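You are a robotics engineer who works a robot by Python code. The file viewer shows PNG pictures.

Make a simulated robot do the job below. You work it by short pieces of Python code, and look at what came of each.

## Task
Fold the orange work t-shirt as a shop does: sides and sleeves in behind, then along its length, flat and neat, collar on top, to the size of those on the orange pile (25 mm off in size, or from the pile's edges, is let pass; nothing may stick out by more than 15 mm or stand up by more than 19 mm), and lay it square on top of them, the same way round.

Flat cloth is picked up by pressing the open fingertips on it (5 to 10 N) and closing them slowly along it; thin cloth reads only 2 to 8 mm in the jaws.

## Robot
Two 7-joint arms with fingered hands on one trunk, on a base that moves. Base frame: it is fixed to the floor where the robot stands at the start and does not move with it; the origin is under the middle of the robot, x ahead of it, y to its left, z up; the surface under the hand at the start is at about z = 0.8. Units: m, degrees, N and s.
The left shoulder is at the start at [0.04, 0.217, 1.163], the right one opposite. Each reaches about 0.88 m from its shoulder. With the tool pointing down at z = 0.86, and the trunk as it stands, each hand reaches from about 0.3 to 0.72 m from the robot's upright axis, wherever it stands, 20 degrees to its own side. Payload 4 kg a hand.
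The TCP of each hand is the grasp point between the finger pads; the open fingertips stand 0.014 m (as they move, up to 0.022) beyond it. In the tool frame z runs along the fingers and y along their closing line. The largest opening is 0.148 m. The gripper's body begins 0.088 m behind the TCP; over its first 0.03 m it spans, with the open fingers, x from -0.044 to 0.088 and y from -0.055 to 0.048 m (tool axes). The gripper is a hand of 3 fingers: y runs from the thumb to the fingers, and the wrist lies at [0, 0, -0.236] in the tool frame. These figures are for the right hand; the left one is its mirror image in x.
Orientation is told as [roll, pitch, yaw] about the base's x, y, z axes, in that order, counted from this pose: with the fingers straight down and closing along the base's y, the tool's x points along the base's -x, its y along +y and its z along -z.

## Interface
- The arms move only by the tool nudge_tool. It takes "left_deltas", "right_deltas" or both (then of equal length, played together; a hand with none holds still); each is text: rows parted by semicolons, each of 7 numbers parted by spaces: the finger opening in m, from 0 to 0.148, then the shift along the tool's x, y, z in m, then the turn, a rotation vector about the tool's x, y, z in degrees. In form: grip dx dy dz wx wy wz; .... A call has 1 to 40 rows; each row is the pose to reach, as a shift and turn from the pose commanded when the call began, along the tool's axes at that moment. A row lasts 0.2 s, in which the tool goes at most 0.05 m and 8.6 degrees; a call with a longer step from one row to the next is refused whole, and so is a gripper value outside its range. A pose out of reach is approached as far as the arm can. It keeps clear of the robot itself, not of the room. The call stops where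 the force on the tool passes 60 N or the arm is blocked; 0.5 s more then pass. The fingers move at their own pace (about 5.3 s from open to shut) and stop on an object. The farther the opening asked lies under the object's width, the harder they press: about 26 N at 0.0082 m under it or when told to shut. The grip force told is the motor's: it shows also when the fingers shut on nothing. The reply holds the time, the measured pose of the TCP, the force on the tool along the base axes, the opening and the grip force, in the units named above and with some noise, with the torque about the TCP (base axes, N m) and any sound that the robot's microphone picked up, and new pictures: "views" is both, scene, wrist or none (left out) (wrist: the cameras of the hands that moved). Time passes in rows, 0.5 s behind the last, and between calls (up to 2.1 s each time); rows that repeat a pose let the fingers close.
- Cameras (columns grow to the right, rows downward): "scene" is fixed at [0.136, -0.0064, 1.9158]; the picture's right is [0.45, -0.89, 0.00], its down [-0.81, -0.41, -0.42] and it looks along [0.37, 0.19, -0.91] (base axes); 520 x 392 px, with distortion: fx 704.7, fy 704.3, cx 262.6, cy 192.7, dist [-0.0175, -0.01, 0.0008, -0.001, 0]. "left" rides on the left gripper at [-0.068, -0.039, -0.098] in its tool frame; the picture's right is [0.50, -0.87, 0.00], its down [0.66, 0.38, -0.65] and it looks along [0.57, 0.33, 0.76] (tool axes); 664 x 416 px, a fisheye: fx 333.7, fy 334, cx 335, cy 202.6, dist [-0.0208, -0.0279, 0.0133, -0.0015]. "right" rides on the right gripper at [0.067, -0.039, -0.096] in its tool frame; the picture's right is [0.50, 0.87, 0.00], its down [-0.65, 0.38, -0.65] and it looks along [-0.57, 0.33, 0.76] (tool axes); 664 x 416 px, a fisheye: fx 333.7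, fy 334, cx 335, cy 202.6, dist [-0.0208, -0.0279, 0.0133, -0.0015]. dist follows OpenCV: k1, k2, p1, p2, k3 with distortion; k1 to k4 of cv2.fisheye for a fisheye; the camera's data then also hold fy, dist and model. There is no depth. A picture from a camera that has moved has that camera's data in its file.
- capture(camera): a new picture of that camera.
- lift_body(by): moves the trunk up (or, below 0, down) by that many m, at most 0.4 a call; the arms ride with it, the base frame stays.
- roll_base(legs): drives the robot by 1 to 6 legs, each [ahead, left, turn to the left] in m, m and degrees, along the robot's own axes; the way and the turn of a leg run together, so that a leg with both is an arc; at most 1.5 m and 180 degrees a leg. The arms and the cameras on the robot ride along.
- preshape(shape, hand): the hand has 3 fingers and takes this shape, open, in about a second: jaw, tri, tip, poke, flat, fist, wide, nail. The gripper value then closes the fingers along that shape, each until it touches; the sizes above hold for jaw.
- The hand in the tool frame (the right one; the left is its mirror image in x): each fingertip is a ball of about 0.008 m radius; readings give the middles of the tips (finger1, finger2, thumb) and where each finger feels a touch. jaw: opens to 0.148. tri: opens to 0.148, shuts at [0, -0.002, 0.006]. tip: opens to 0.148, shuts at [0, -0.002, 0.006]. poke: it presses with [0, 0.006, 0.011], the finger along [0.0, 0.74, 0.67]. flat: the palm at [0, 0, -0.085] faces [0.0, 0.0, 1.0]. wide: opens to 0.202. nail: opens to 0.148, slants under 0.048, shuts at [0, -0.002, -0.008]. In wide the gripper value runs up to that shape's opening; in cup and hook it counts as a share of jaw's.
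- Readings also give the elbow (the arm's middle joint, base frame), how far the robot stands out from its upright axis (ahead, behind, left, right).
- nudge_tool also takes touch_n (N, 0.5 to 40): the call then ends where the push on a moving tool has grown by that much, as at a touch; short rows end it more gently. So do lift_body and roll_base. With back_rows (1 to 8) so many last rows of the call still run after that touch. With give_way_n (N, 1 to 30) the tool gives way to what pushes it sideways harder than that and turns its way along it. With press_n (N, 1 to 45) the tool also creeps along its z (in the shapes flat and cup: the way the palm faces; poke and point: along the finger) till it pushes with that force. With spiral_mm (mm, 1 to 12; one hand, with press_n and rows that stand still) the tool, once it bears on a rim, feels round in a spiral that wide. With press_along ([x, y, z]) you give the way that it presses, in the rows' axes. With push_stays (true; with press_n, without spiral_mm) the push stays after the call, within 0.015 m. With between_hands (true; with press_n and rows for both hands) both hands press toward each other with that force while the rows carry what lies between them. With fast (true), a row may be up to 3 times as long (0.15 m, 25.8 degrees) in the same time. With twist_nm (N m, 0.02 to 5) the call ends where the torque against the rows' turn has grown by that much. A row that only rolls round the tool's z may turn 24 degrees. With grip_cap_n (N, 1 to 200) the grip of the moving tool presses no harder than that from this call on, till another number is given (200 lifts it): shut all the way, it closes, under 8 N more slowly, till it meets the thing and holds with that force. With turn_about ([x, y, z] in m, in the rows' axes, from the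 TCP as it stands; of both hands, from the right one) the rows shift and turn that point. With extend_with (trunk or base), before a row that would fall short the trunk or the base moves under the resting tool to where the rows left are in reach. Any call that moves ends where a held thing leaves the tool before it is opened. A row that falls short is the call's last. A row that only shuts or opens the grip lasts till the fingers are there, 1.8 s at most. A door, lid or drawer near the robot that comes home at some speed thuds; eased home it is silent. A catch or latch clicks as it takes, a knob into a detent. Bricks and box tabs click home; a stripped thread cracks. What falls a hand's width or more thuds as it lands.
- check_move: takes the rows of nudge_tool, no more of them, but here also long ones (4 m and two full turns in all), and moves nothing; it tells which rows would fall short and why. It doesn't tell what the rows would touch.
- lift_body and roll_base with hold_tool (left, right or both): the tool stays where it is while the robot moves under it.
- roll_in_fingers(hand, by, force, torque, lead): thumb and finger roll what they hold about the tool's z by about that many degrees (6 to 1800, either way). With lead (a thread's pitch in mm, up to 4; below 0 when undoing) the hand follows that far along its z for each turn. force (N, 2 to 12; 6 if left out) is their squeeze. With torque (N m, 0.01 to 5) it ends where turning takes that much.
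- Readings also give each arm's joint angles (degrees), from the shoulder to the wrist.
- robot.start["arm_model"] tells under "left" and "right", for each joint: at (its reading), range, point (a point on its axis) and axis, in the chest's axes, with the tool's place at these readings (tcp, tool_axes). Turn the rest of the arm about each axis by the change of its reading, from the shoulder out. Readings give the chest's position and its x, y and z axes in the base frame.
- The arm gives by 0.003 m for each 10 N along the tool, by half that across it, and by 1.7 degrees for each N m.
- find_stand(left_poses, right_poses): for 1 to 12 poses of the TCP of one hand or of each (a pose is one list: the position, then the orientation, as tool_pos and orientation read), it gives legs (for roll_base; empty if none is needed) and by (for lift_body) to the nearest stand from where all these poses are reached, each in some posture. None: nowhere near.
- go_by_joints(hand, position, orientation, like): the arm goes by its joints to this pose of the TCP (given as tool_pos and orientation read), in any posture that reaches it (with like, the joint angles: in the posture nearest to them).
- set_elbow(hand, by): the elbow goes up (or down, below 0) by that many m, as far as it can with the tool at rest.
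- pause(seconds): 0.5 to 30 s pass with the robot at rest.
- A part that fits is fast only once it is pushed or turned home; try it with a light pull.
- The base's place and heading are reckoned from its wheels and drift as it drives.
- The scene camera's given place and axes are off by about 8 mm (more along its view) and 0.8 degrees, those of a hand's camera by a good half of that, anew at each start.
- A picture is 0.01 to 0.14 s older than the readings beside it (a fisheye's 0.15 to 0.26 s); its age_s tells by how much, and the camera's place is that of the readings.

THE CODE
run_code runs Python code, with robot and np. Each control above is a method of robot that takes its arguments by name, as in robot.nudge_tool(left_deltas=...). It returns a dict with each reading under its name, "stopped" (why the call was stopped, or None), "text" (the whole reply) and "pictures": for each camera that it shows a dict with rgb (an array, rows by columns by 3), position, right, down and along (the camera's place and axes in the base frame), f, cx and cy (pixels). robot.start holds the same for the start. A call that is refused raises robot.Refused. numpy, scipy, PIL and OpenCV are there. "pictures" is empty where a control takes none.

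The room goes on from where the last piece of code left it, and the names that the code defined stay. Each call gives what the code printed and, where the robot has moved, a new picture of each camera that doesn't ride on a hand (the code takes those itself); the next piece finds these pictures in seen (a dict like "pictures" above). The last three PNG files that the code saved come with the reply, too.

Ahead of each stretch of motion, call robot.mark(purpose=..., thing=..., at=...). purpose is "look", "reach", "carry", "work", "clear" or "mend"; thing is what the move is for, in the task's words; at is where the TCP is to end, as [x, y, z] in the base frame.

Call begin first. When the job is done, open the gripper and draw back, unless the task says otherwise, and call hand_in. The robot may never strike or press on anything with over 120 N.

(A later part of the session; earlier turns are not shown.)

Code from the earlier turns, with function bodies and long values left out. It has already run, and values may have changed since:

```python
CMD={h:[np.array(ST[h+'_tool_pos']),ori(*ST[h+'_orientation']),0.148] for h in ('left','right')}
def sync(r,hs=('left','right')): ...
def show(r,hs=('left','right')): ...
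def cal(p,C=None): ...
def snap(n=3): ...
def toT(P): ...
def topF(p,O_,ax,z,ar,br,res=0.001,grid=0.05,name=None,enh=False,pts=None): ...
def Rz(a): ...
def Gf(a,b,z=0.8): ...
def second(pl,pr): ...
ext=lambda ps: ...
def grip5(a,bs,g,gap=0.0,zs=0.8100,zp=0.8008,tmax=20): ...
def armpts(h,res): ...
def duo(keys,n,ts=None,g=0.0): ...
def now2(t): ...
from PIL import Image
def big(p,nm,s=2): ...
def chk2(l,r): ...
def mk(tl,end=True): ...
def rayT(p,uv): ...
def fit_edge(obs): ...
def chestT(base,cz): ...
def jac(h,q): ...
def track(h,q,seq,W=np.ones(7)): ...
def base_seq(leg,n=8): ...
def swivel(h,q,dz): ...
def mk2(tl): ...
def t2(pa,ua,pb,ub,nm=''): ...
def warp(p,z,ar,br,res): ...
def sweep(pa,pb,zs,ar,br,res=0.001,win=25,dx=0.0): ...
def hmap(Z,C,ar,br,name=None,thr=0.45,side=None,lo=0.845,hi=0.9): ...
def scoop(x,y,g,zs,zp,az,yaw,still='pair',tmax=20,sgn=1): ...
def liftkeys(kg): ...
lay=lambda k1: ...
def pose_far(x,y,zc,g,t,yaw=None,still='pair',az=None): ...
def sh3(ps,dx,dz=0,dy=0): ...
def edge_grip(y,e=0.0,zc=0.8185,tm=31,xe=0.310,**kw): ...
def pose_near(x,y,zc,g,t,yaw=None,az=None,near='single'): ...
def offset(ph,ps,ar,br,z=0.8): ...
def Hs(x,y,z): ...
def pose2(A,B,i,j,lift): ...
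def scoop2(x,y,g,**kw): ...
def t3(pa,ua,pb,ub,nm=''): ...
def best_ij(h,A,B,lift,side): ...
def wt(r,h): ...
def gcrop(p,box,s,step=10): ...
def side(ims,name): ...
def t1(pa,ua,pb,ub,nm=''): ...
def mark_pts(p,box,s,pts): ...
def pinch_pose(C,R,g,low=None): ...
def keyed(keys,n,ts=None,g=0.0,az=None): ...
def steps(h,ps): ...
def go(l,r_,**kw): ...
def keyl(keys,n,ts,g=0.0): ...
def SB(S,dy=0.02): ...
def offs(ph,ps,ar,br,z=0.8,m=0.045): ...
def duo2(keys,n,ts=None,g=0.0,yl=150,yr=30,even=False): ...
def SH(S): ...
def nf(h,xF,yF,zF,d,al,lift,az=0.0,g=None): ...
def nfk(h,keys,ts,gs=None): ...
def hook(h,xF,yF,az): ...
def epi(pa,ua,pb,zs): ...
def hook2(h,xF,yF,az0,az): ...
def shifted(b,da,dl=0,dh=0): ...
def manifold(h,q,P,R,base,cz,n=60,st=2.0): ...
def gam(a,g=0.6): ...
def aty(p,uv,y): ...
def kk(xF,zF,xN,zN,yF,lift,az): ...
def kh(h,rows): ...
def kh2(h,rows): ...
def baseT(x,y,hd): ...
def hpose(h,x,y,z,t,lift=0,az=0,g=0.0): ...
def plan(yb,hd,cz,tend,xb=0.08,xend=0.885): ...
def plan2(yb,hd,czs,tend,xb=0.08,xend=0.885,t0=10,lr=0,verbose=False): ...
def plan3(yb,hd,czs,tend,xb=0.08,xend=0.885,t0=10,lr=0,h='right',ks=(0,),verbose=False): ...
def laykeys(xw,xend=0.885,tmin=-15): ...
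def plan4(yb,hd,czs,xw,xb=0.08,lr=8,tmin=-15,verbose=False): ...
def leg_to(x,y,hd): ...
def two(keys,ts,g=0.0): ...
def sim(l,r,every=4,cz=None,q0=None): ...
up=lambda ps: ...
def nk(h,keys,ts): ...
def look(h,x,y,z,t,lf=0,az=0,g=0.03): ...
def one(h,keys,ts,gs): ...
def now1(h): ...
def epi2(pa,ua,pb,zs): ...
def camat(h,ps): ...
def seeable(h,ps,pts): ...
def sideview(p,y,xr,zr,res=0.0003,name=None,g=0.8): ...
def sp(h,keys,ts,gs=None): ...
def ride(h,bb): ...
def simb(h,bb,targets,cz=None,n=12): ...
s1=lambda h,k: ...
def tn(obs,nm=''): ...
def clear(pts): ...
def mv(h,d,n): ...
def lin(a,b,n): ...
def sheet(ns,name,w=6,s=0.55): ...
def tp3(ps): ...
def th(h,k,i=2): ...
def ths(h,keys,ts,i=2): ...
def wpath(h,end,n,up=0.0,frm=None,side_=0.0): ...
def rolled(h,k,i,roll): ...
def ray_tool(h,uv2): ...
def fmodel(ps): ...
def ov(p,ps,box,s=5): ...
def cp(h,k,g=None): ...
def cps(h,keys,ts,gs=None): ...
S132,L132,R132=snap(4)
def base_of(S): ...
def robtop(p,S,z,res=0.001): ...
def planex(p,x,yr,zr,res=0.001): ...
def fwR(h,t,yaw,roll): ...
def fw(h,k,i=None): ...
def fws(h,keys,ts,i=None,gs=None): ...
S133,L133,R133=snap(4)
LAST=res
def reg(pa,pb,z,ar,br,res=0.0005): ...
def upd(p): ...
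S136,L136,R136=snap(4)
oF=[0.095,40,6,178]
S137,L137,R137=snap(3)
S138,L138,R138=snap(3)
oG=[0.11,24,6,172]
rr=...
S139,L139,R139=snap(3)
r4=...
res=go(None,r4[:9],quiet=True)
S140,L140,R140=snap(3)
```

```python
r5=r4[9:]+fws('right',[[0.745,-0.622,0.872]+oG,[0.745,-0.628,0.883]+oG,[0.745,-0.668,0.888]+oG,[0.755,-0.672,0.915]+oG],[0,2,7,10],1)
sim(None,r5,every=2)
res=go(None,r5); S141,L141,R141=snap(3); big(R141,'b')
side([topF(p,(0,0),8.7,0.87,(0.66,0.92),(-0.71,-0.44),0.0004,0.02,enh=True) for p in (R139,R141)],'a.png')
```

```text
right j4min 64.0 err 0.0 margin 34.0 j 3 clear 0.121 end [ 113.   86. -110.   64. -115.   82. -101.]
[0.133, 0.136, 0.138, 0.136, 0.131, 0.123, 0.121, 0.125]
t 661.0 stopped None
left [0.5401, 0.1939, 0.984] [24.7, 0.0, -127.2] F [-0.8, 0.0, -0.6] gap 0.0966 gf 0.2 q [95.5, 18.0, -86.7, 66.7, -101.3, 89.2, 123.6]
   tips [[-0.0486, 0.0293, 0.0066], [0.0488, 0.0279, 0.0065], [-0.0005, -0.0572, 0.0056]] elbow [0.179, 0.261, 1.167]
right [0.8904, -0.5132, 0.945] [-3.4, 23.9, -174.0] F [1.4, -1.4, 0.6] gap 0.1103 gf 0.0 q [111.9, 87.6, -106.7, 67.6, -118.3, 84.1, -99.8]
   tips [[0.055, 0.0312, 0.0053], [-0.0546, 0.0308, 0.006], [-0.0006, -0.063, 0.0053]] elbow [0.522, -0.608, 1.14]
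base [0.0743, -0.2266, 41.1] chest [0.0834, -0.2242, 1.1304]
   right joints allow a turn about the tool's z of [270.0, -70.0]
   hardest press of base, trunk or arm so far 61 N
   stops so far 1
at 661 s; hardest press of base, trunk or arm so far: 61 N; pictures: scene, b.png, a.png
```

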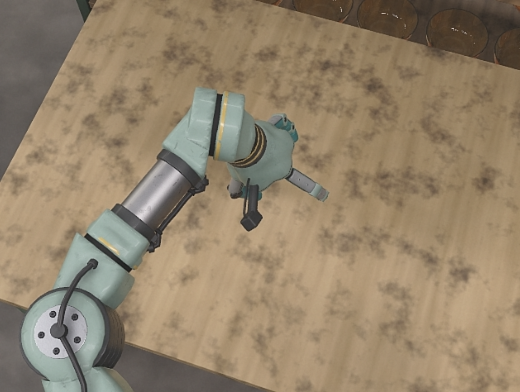

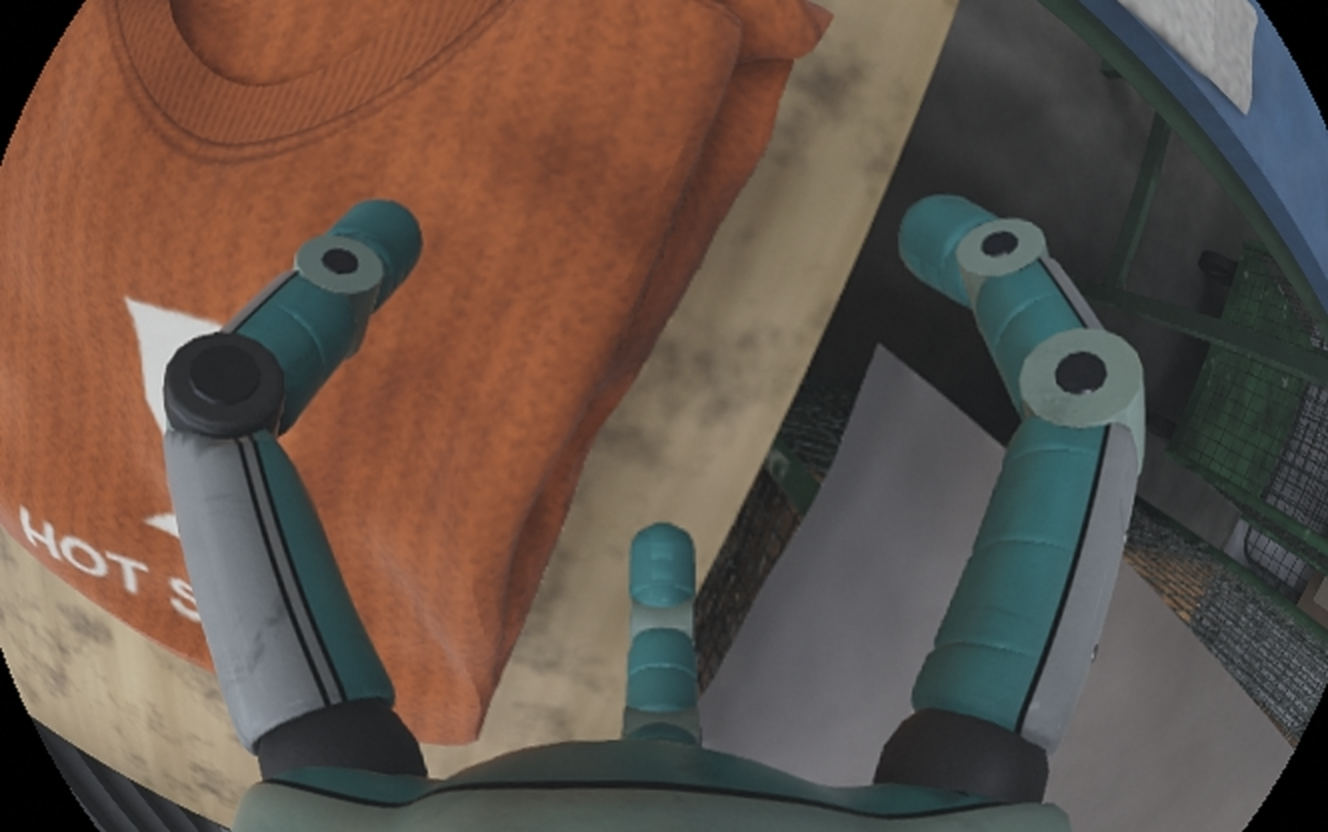

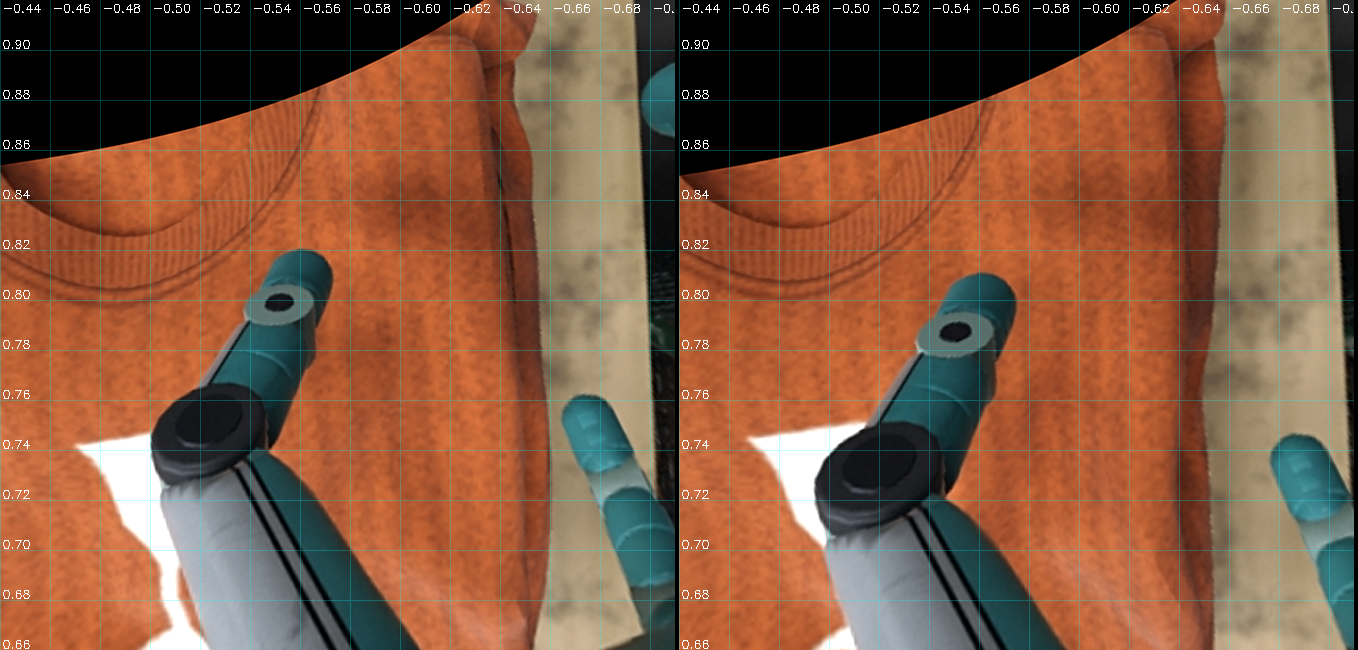

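```python
oH=[0.10,31,-6,124]
e=fw('right',[0.885,-0.345,0.93]+oH,1)
r=wpath('right',e,20,up=0.05)
print(tp3(e).round(3),[round(float(tp3(p)[:,2].min()),3) for p in r[::2]],steps('right',r))
r6=fws('right',[[0.885,-0.345,0.93]+oH,[0.90,-0.345,0.892]+oH,[0.90,-0.358,0.878]+oH,[0.90,-0.40,0.874]+oH],[0,4,7,15],1)
sim(None,r+r6,every=3)
robot.mark(purpose="reach",thing="orange t-shirt, left hem corner",at=[float(v) for v in e[0]])
res=go(None,r[:10],quiet=True); S142,L142,R142=snap(3); big(R142,'c')
res=go(None,r[10:]); S143,L143,R143=snap(3); big(R143,'b')
side([topF(p,(0,0),8.7,0.875,(0.62,0.97),(-0.50,-0.30),0.0005,0.02,enh=True) for p in (R143,upd(L132))],'a.png')
```

```text
[[ 0.924 -0.433  0.959]
 [ 0.885 -0.345  0.93 ]
 [ 0.971 -0.347  0.982]] [0.92, 0.932, 0.946, 0.96, 0.968, 0.97, 0.965, 0.955, 0.944, 0.934] (np.float64(0.0189), np.float64(3.7))
right j4min 37.0 err 0.0 margin 35.0 j 4 clear 0.13 end [  89.   50.  -96.   37. -119.   68.  -23.]
[0.13, 0.152, 0.182, 0.216, 0.254, 0.295, 0.33, 0.356, 0.364, 0.354, 0.345, 0.336]
t 666.1 stopped None
left [0.5402, 0.1939, 0.9841] [24.7, 0.0, -127.2] F [-0.9, 0.2, -1.0] gap 0.0966 gf 0.0 q [95.5, 18.1, -86.3, 67.1, -101.7, 89.5, 123.9]
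   tips [[-0.0486, 0.0293, 0.0066], [0.0488, 0.0279, 0.0065], [-0.0005, -0.0572, 0.0056]] elbow [0.179, 0.261, 1.167]
right [0.9694, -0.2293, 0.9631] [-26.2, 16.5, 122.9] F [2.1, -2.5, 1.1] gap 0.0994 gf 0.0 q [101.1, 50.5, -106.0, 51.2, -121.6, 76.3, -12.8]
   tips [[0.0505, 0.0291, 0.0061], [-0.0495, 0.0294, 0.006], [0.0003, -0.058, 0.0063]] elbow [0.613, -0.397, 1.171]
base [0.0743, -0.2266, 41.1] chest [0.0839, -0.2228, 1.1295]
   right joints allow a turn about the tool's z of [190.0, -160.0]
   hardest press of base, trunk or arm so far 61 N
   stops so far 1
at 666 s; hardest press of base, trunk or arm so far: 61 N; pictures: scene, c.png, b.png, a.png
```

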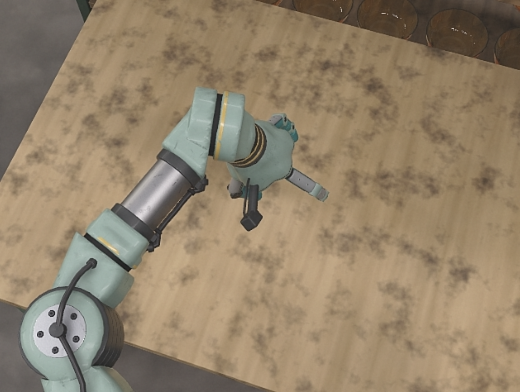

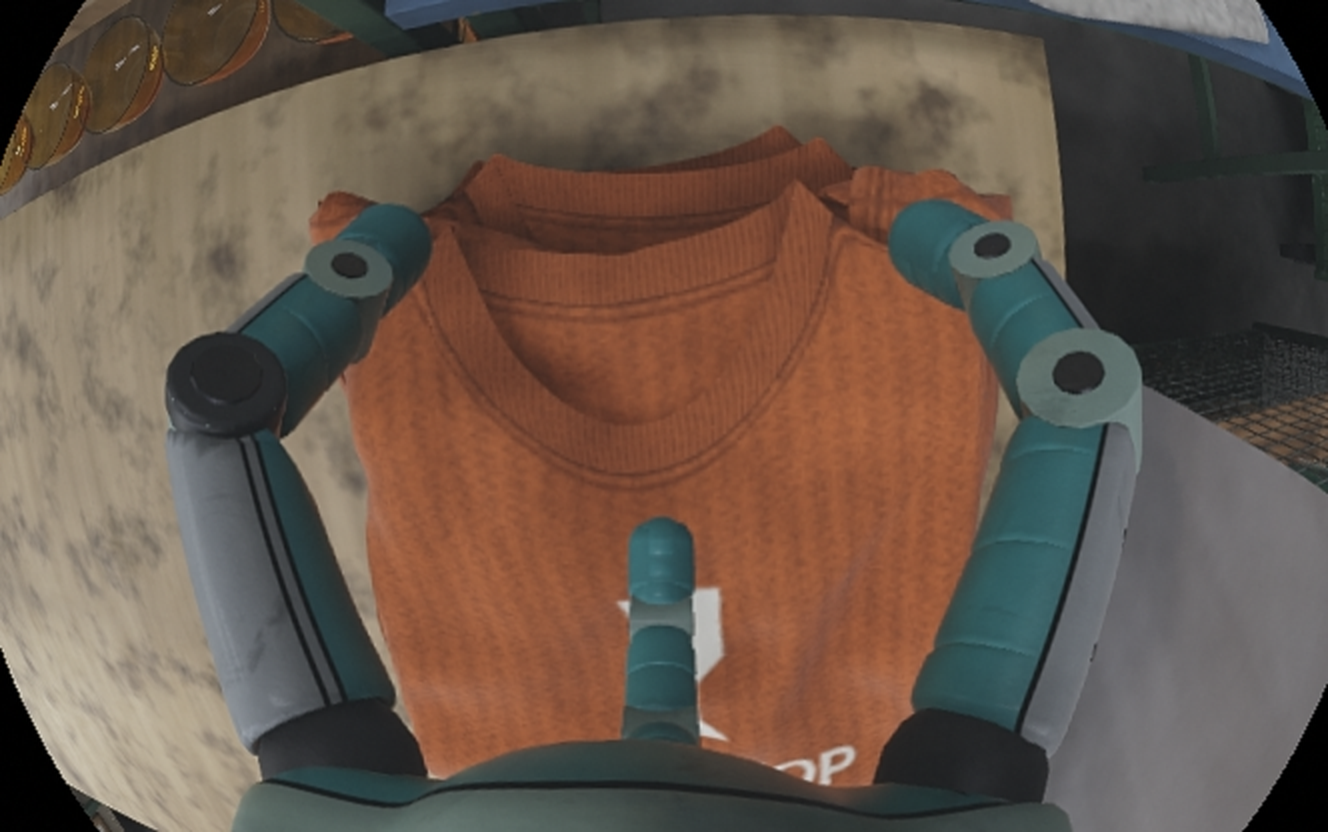

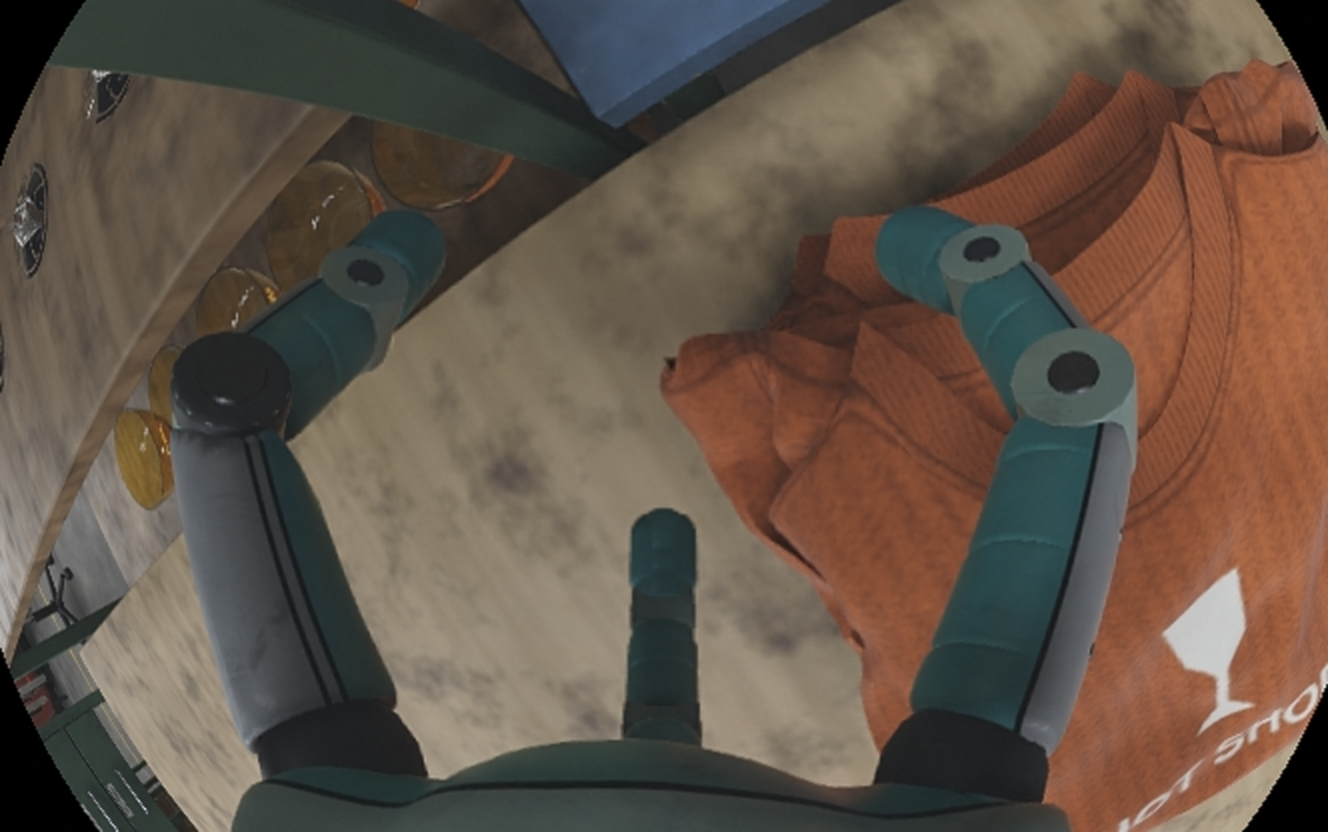

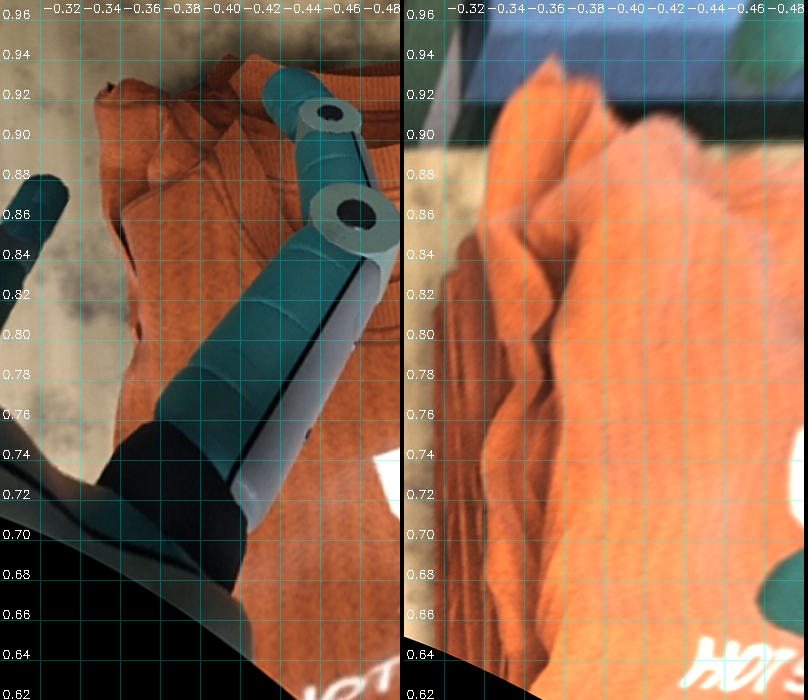

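```python
r6=fws('right',[[0.885,-0.345,0.93]+oH,[0.903,-0.343,0.892]+oH,[0.903,-0.355,0.877]+oH,[0.902,-0.375,0.874]+oH,[0.90,-0.40,0.874]+oH],[0,4,7,11,16],1)
robot.mark(purpose="work",thing="orange t-shirt, left hem corner",at=[float(v) for v in r6[-1][0]])
res=go(None,r6[:11],quiet=True); print(res['right_ft_force'],res.get('right_touch'),wt(res,'right')[1]); S144,L144,R144=snap(3); big(R144,'b')
side([topF(p,(0,0),8.7,0.875,(0.78,0.97),(-0.60,-0.30),0.0004,0.02,enh=True) for p in (R143,R144)],'a.png')
```

```text
[1.7, -1.9, 1.0] None [ 0.9023 -0.3751  0.8752]
at 669 s; hardest press of base, trunk or arm so far: 61 N; pictures: scene, b.png, a.png
```

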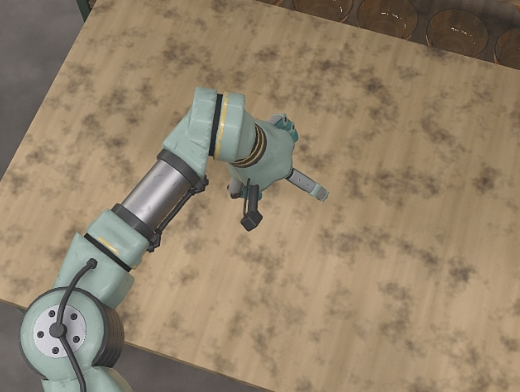

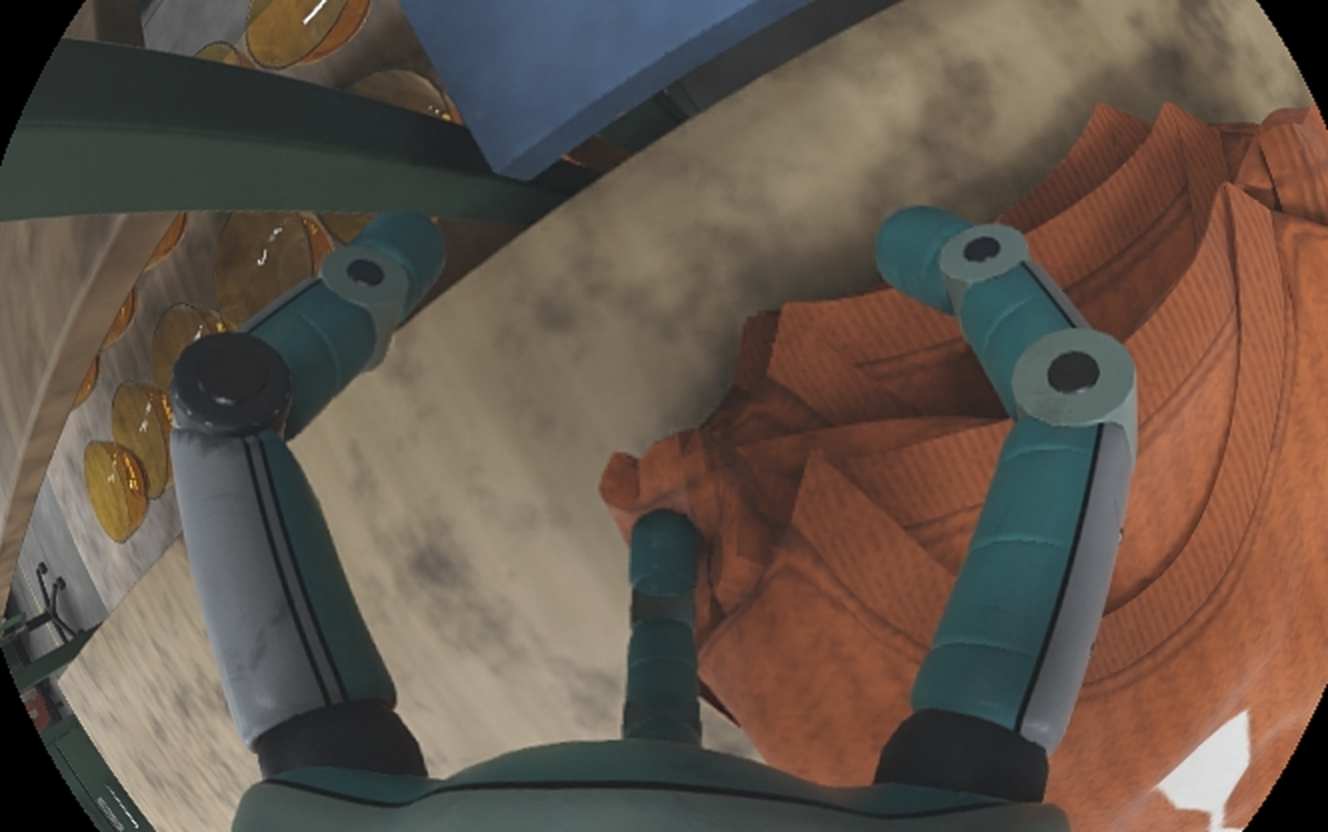

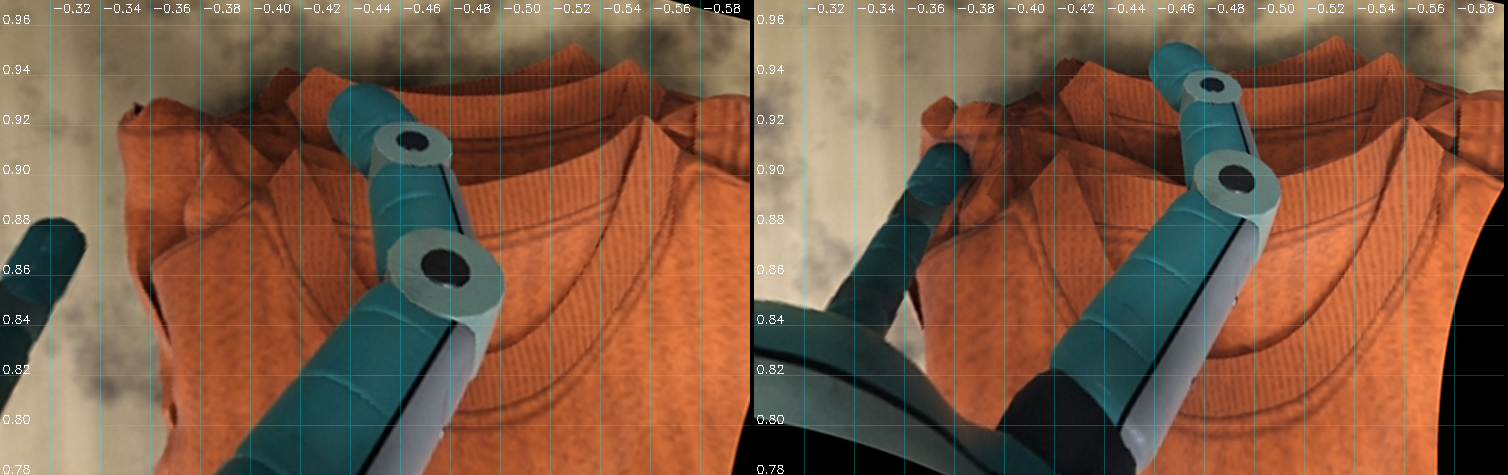

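```python
r7=fws('right',[[0.902,-0.375,0.874]+oH,[0.899,-0.397,0.873]+oH],[0,5],1)
res=go(None,r7,quiet=True); print(res['right_ft_force'])
rd=[fw('right',k,1) for k in lin([0.899,-0.397,0.873]+oH,[0.899,-0.397,0.858]+oH,5)]
res=go(None,rd,touch_n=4,quiet=True); print(res['stopped'],res['right_ft_force'],wt(res,'right')[1]); S145,L145,R145=snap(3); big(R145,'c')
p_=list(tp3(CMD['right'])[1])
r8=fws('right',[p_+oH,[0.899,-0.392,0.89]+oH,[0.897,-0.365,0.905]+oH,[0.885,-0.345,0.93]+oH],[0,3,6,9],1)
robot.mark(purpose="clear",thing="orange t-shirt, left hem corner",at=[float(v) for v in r8[-1][0]])
res=go(None,r8,quiet=True); S146,L146,R146=snap(3); big(R146,'b')
side([topF(p,(0,0),8.7,0.875,(0.72,0.97),(-0.60,-0.30),0.0004,0.02,enh=True) for p in (R143,R146)],'a.png')
```

```text
[1.6, -2.3, 0.5]
stopped in row 5 (right hand): the force on the tool changed by as much as was asked; the commanded pose now lies on the row's line, as far along as the tool got [2.0, -2.3, 3.0] [ 0.8994 -0.3968  0.8702]
at 674 s; hardest press of base, trunk or arm so far: 61 N; pictures: scene, c.png, b.png, a.png
```

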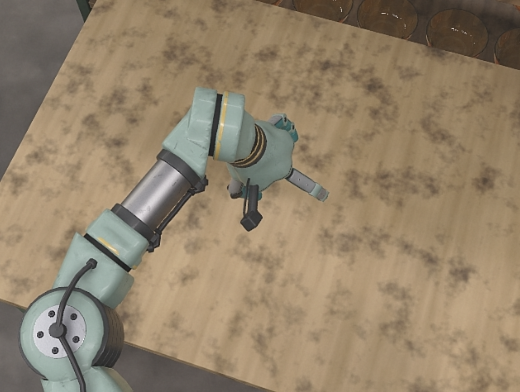

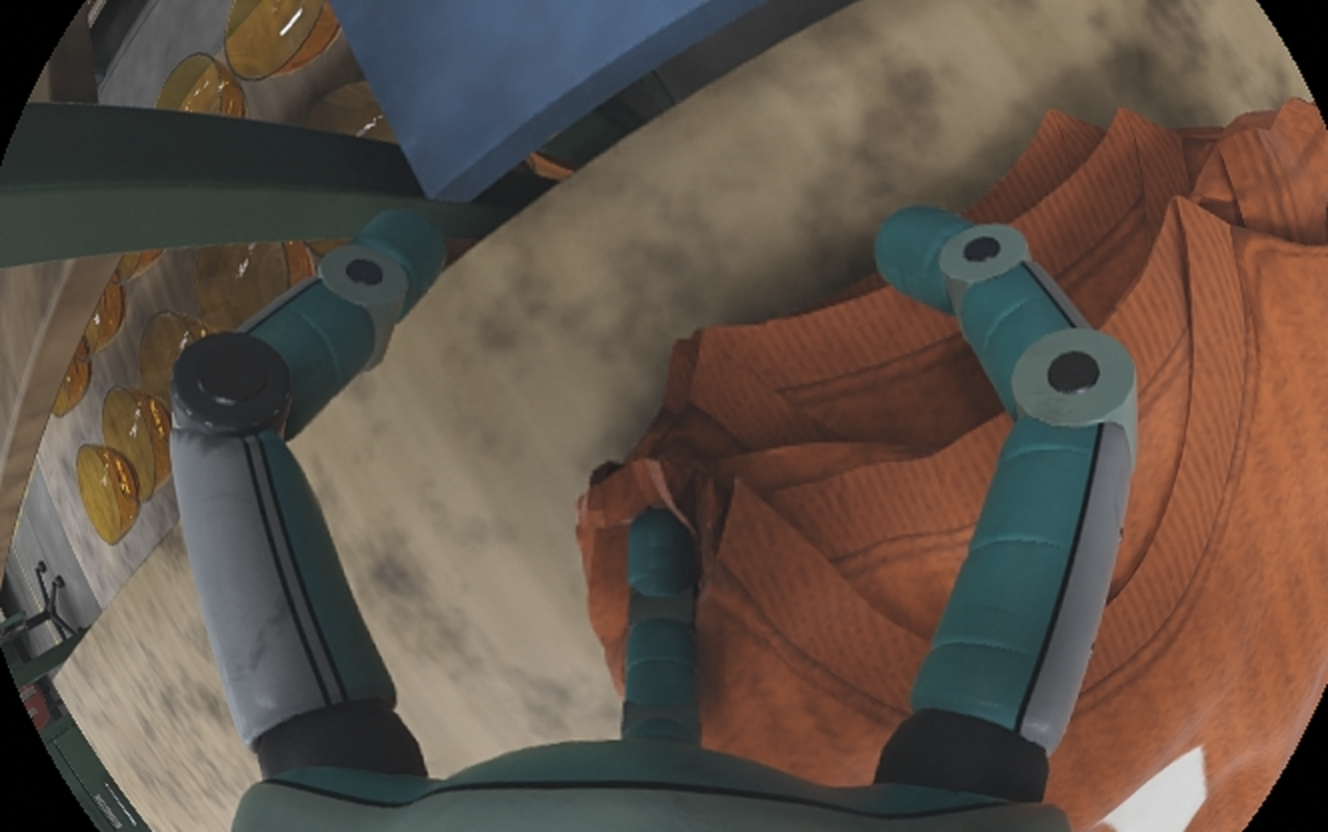

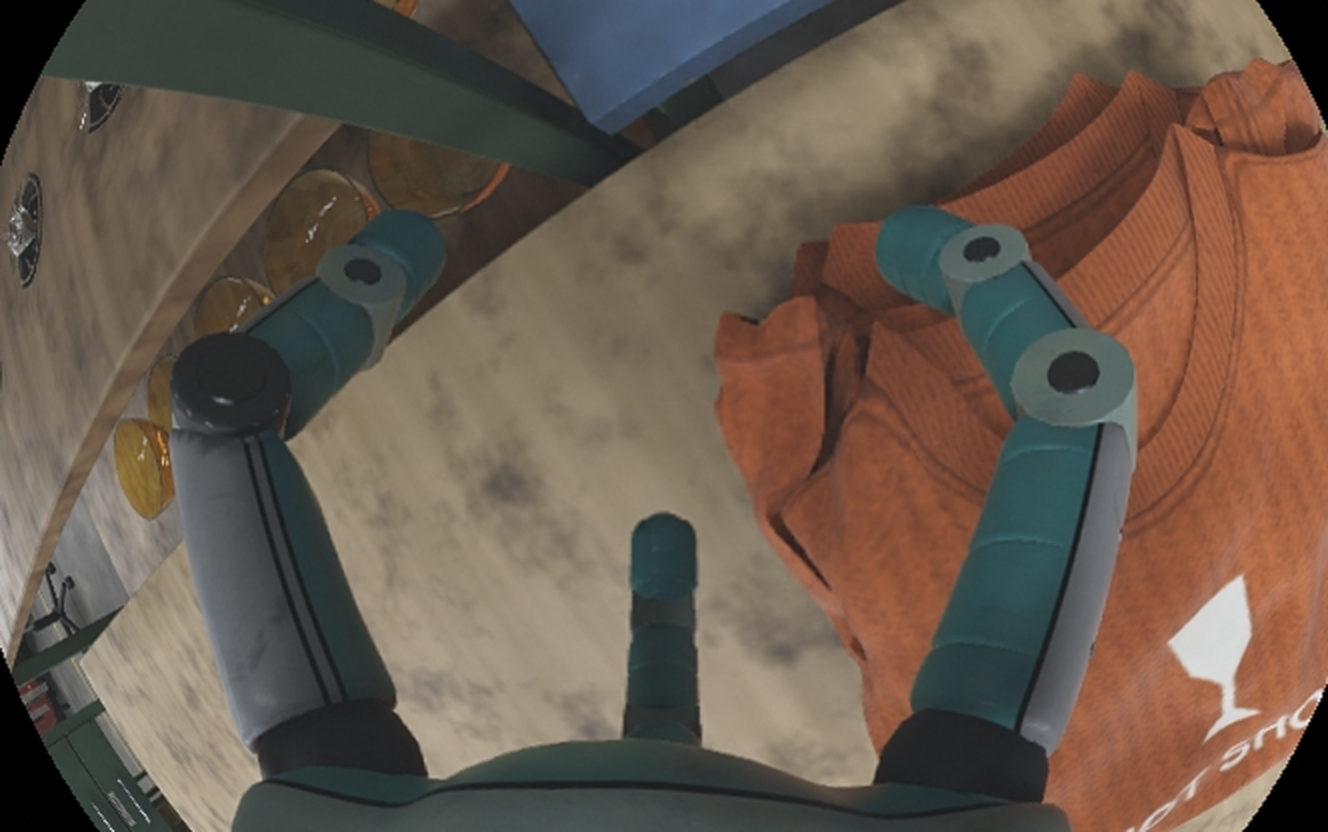

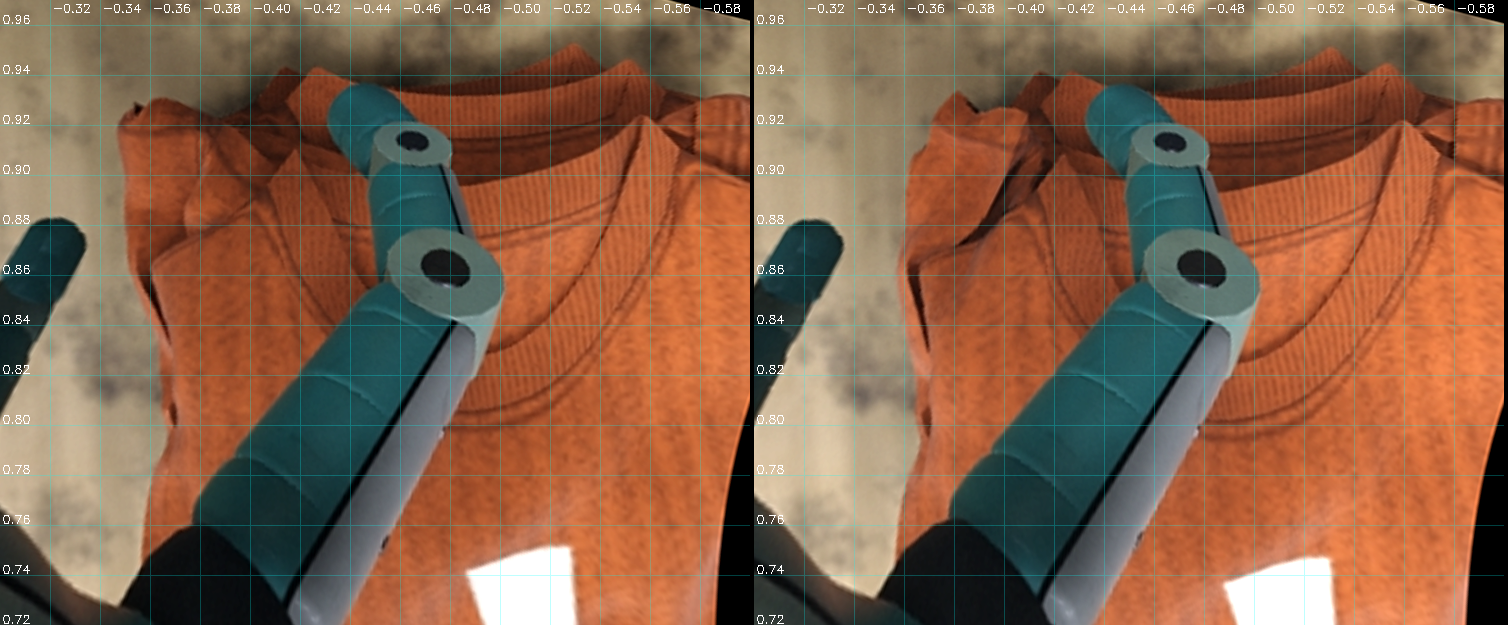

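```python
kH=[0.825,-0.545,1.0,0.12,40,0,160]
r=wpath('right',fw('right',kH),14,up=0.015); q=sim(None,r,every=2); print(steps('right',r),[round(float(tp3(p)[:,2].min()),3) for p in r[::2]])
b0=np.array(LAST['robot x, y, heading']); b1=baseT(0.047,-0.29,-6); b2=baseT(0.066,-0.32,-6)
seq=[(r[-1][0],r[-1][1],b0*(1-s)+b1*s,1.131) for s in np.linspace(0,1,12)]+[(r[-1][0],r[-1][1],b1*(1-s)+b2*s,1.131) for s in np.linspace(0,1,4)]
tr=track('right',q['right'],seq); print([round(float(clear(t[1])),3) for t in tr],[round(t[0][3]) for t in tr],tr[-1][0].round(),tr[-1][2])
print(toT(ride('left',b2)[0]).round(3))
for roll in (-30,):
    print(tp3(fw('left',[0.62,-0.5,0.876,0.052,22,-15,roll])).round(3))
```

```text
right j4min 50.0 err 0.0 margin 30.0 j 5 clear 0.136 end [ 119.   86. -111.   89. -134.   77.  -54.]
[0.327, 0.293, 0.256, 0.219, 0.186, 0.16, 0.142]
(np.float64(0.0182), np.float64(3.73)) [0.933, 0.941, 0.95, 0.957, 0.96, 0.959, 0.958]
[0.136, 0.132, 0.13, 0.13, 0.131, 0.133, 0.137, 0.142, 0.148, 0.156, 0.166, 0.179, 0.179, 0.166, 0.154, 0.143] [89, 87, 85, 83, 80, 77, 74, 70, 66, 62, 56, 50, 50, 54, 57, 60] [ 101.   19. -105.   60. -117.   63.  -45.] 1.340831525332936e-13
[ 0.691 -0.376  0.984]
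[[ 0.628 -0.533  0.882]
 [ 0.589 -0.492  0.863]
 [ 0.643 -0.475  0.882]]
at 674 s; hardest press of base, trunk or arm so far: 61 N; pictures: none, as the robot has not moved
```

```python
robot.mark(purpose="reach",thing="orange t-shirt, waist fold",at=[float(v) for v in r[-1][0]])
res=go(None,r,quiet=True); S147,L147,R147=snap(4)
leg1=leg_to(0.047,-0.29,-6); d_=Rz(-b1[2])@np.r_[b2[:2]-b1[:2],0]; print(leg1,d_)
res=robot.roll_base(legs=[leg1],hold_tool='right'); LAST=res; sync(res); show(res)
b=res['robot x, y, heading']; print(toT(np.r_[b[:2],0]).round(3),b[2]-8.7,toT(np.array(res['right_elbow'])).round(3),toT(CMD['right'][0]).round(3),toT(CMD['left'][0]).round(3))
S148,L148,R148=snap(4); big(R148,'b'); big(L148,'a')
M2=reg(R147,R148,0.885,(0.77,0.95),(-0.62,-0.42)); M3=reg(R133,R148,0.80,(0.93,1.0),(-0.68,-0.30))
```

```text
[-0.0049, -0.0562, -38.5] [ 0.02208034 -0.02781112  0.        ]
t 683.4 stopped None
left [0.7165, -0.2353, 0.984] [24.8, 0.0, -165.7] F [-0.9, 0.1, -0.4] gap 0.0966 gf 0.1 q [95.5, 18.1, -86.3, 67.1, -101.8, 89.4, 124.0]
   tips [[-0.0486, 0.0293, 0.0066], [0.0488, 0.0279, 0.0065], [-0.0005, -0.0572, 0.0056]] elbow [0.475, 0.041, 1.167]
right [0.8915, -0.4123, 1.0033] [-16.5, 37.6, 162.7] F [-1.3, -2.2, 0.8] gap 0.1193 gf 0.0 q [100.5, 21.0, -102.3, 57.0, -117.0, 62.4, -50.0]
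   tips [[0.0579, 0.0335, 0.0065], [-0.0588, 0.0334, 0.0059], [-0.0005, -0.0679, 0.0067]] elbow [0.494, -0.58, 1.188]
base [0.0944, -0.2775, 2.5] chest [0.1003, -0.2772, 1.1298]
   hardest press of base, trunk or arm so far 61 N
   stops so far 1
[ 0.051 -0.289  0.   ] -6.199999999999999 [ 0.401 -0.648  1.188] [ 0.819 -0.542  1.003] [ 0.673 -0.341  0.984]
n 871 rot -0.28 scale 0.9999 shifts [[0.0014, 0.0029], [0.002, 0.0014], [0.0006, 0.0014]]
n 21 rot -1.68 scale 0.9974 shifts [[0.0005, 0.0156], [0.0034, 0.0065], [-0.0051, 0.0073]]
at 683 s; hardest press of base, trunk or arm so far: 61 N; pictures: scene, b.png, a.png
```

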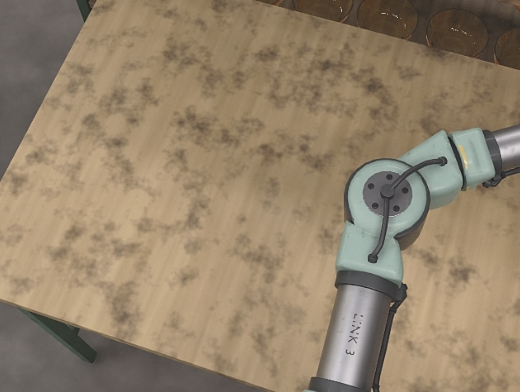

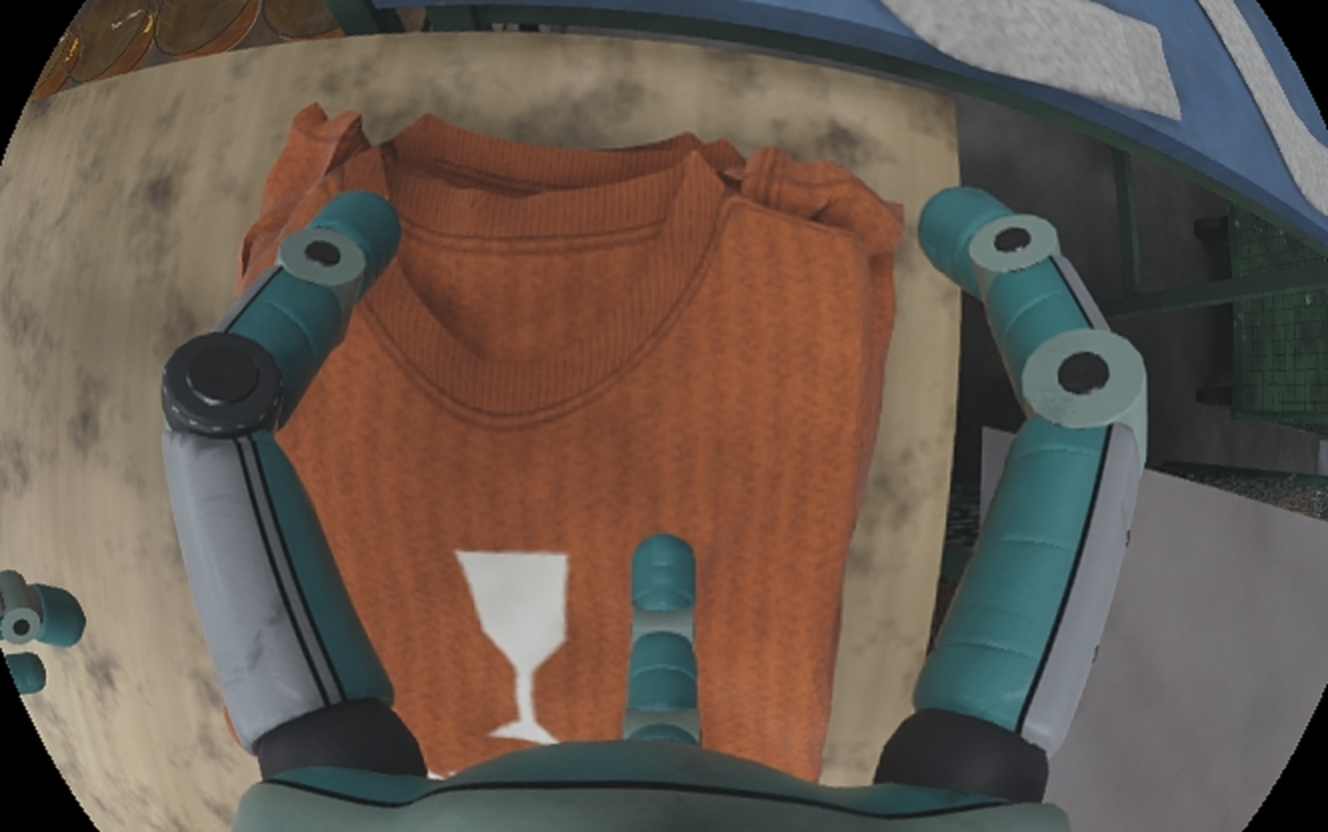

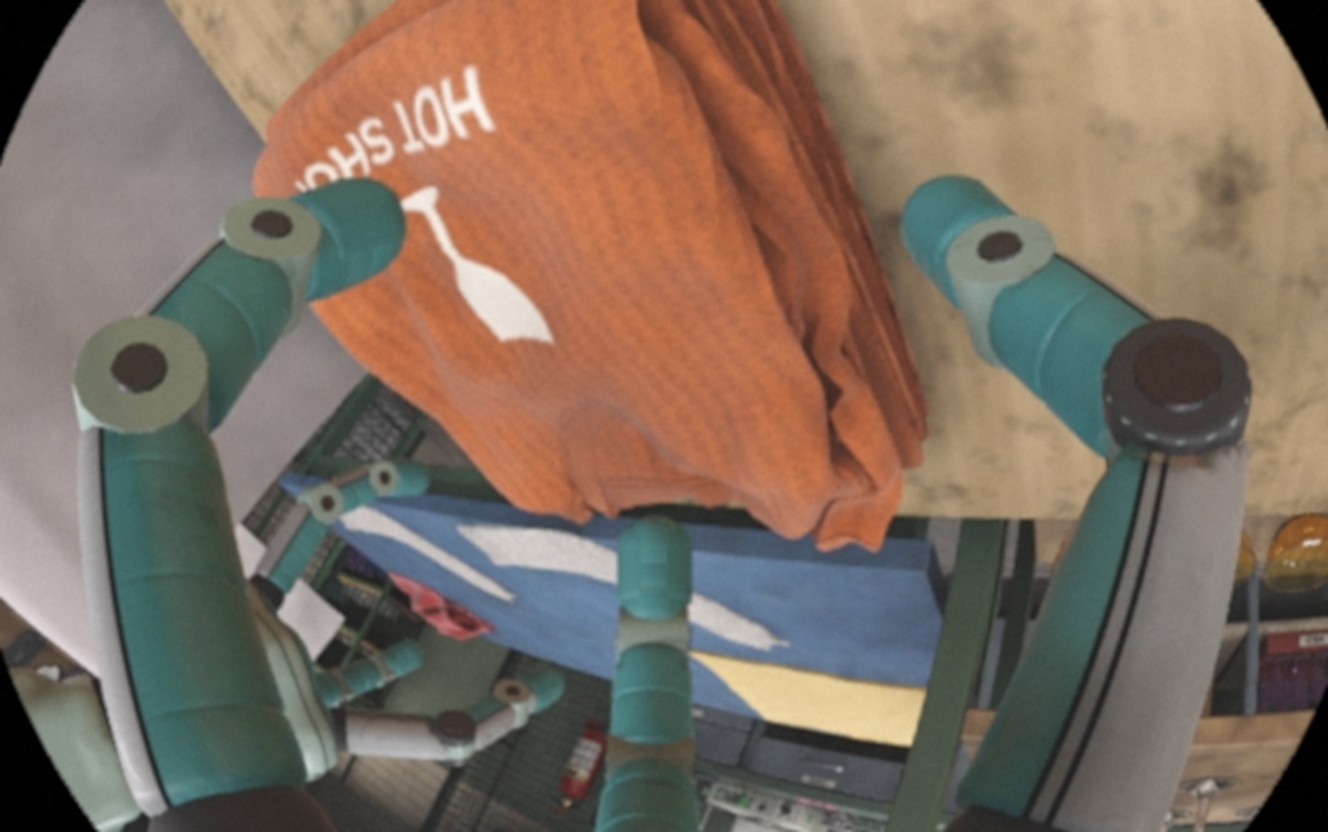

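```python
res=robot.roll_base(legs=[leg_to(0.070,-0.31,-6.2)],hold_tool='right'); LAST=res; sync(res)
b=res['robot x, y, heading']; print(res['stopped'],toT(np.r_[b[:2],0]).round(3),b[2]-8.7,toT(np.array(res['right_elbow'])).round(3),toT(CMD['right'][0]).round(3),toT(CMD['left'][0]).round(3))
oN=[0.055,22,-15,-30]
e=fw('left',[0.585,-0.485,0.94]+oN)
l=wpath('left',e,13,up=0.01); sim(l,None); print(steps('left',l),chk2(l,None),[round(float(tp3(p)[:,2].min()),3) for p in l[::2]])
print(seeable('left',e,[(0.6,-0.35,0.87),(0.6,-0.5,0.87),(0.6,-0.64,0.87)]))
print('wrist',toT(e[0]-0.236*e[1][:,2]).round(3),'right wrist',toT(CMD['right'][0]-0.236*CMD['right'][1][:,2]).round(3))
```

```text
None [ 0.072 -0.309  0.   ] -6.299999999999999 [ 0.414 -0.677  1.196] [ 0.818 -0.543  1.003] [ 0.691 -0.364  0.984]
left j4min 68.0 err 0.0 margin 20.0 j 2 clear 0.35 end [ 105.   -3. -103.   86. -122.   87.  118.]
(np.float64(0.0155), np.float64(5.81)) every row is in reach [0.954, 0.953, 0.952, 0.95, 0.939, 0.931, 0.927]
([[393.0, -154.0], [303.0, 108.0], [268.0, 250.0]], [0.538, -0.404, 1.015], 'lowest tip', np.float64(0.919))
wrist [ 0.497 -0.462  1.164] right wrist [ 0.665 -0.542  1.183]
at 685 s; hardest press of base, trunk or arm so far: 61 N; pictures: scene
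```

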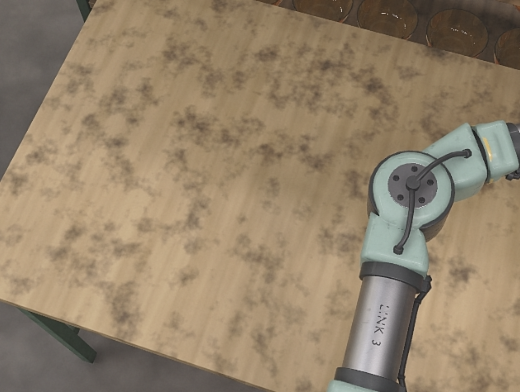

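```python
robot.mark(purpose="reach",thing="orange t-shirt, waist fold",at=[float(v) for v in e[0]])
res=go(l[:7],None,quiet=True); S149,L149,R149=snap(3)
res=go(l[7:],None); S150,L150,R150=snap(4); big(L150,'b'); big(L149,'c')
print(toT(cal(L149)['position']),toT(cal(L150)['position']))
Image.fromarray(np.vstack([topF(p,(0,0),8.7,0.865,(0.55,0.70),(-0.68,-0.32),0.0003,0.02,enh=True) for p in (L149,L150)])).save('a.png')
```

```text
t 689.5 stopped None
left [0.6506, -0.3921, 0.9447] [-11.4, 19.1, 141.9] F [-0.2, 1.9, -0.9] gap 0.0538 gf 0.1 q [105.1, -3.2, -103.0, 87.0, -122.4, 87.8, 118.1]
   tips [[-0.0298, 0.0176, 0.0056], [0.0296, 0.017, 0.0059], [0.0001, -0.0361, 0.0055]] elbow [0.5, -0.113, 1.219]
right [0.8906, -0.4131, 1.0034] [-16.6, 37.6, 162.6] F [-0.6, -1.7, 0.8] gap 0.1193 gf 0.2 q [102.0, 22.1, -103.7, 65.2, -121.1, 64.0, -42.1]
   tips [[0.0579, 0.0335, 0.0065], [-0.0588, 0.0334, 0.0059], [-0.0005, -0.0679, 0.0067]] elbow [0.512, -0.606, 1.196]
base [0.1182, -0.2942, 2.4] chest [0.1213, -0.297, 1.1298]
   left joints allow a turn about the tool's z of [290.0, -80.0]
   hardest press of base, trunk or arm so far 61 N
   stops so far 1
[ 0.56809117 -0.3462768   1.02695863] [ 0.53846544 -0.40508841  1.01319928]
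at 690 s; hardest press of base, trunk or arm so far: 61 N; pictures: scene, b.png, c.png, a.png
```

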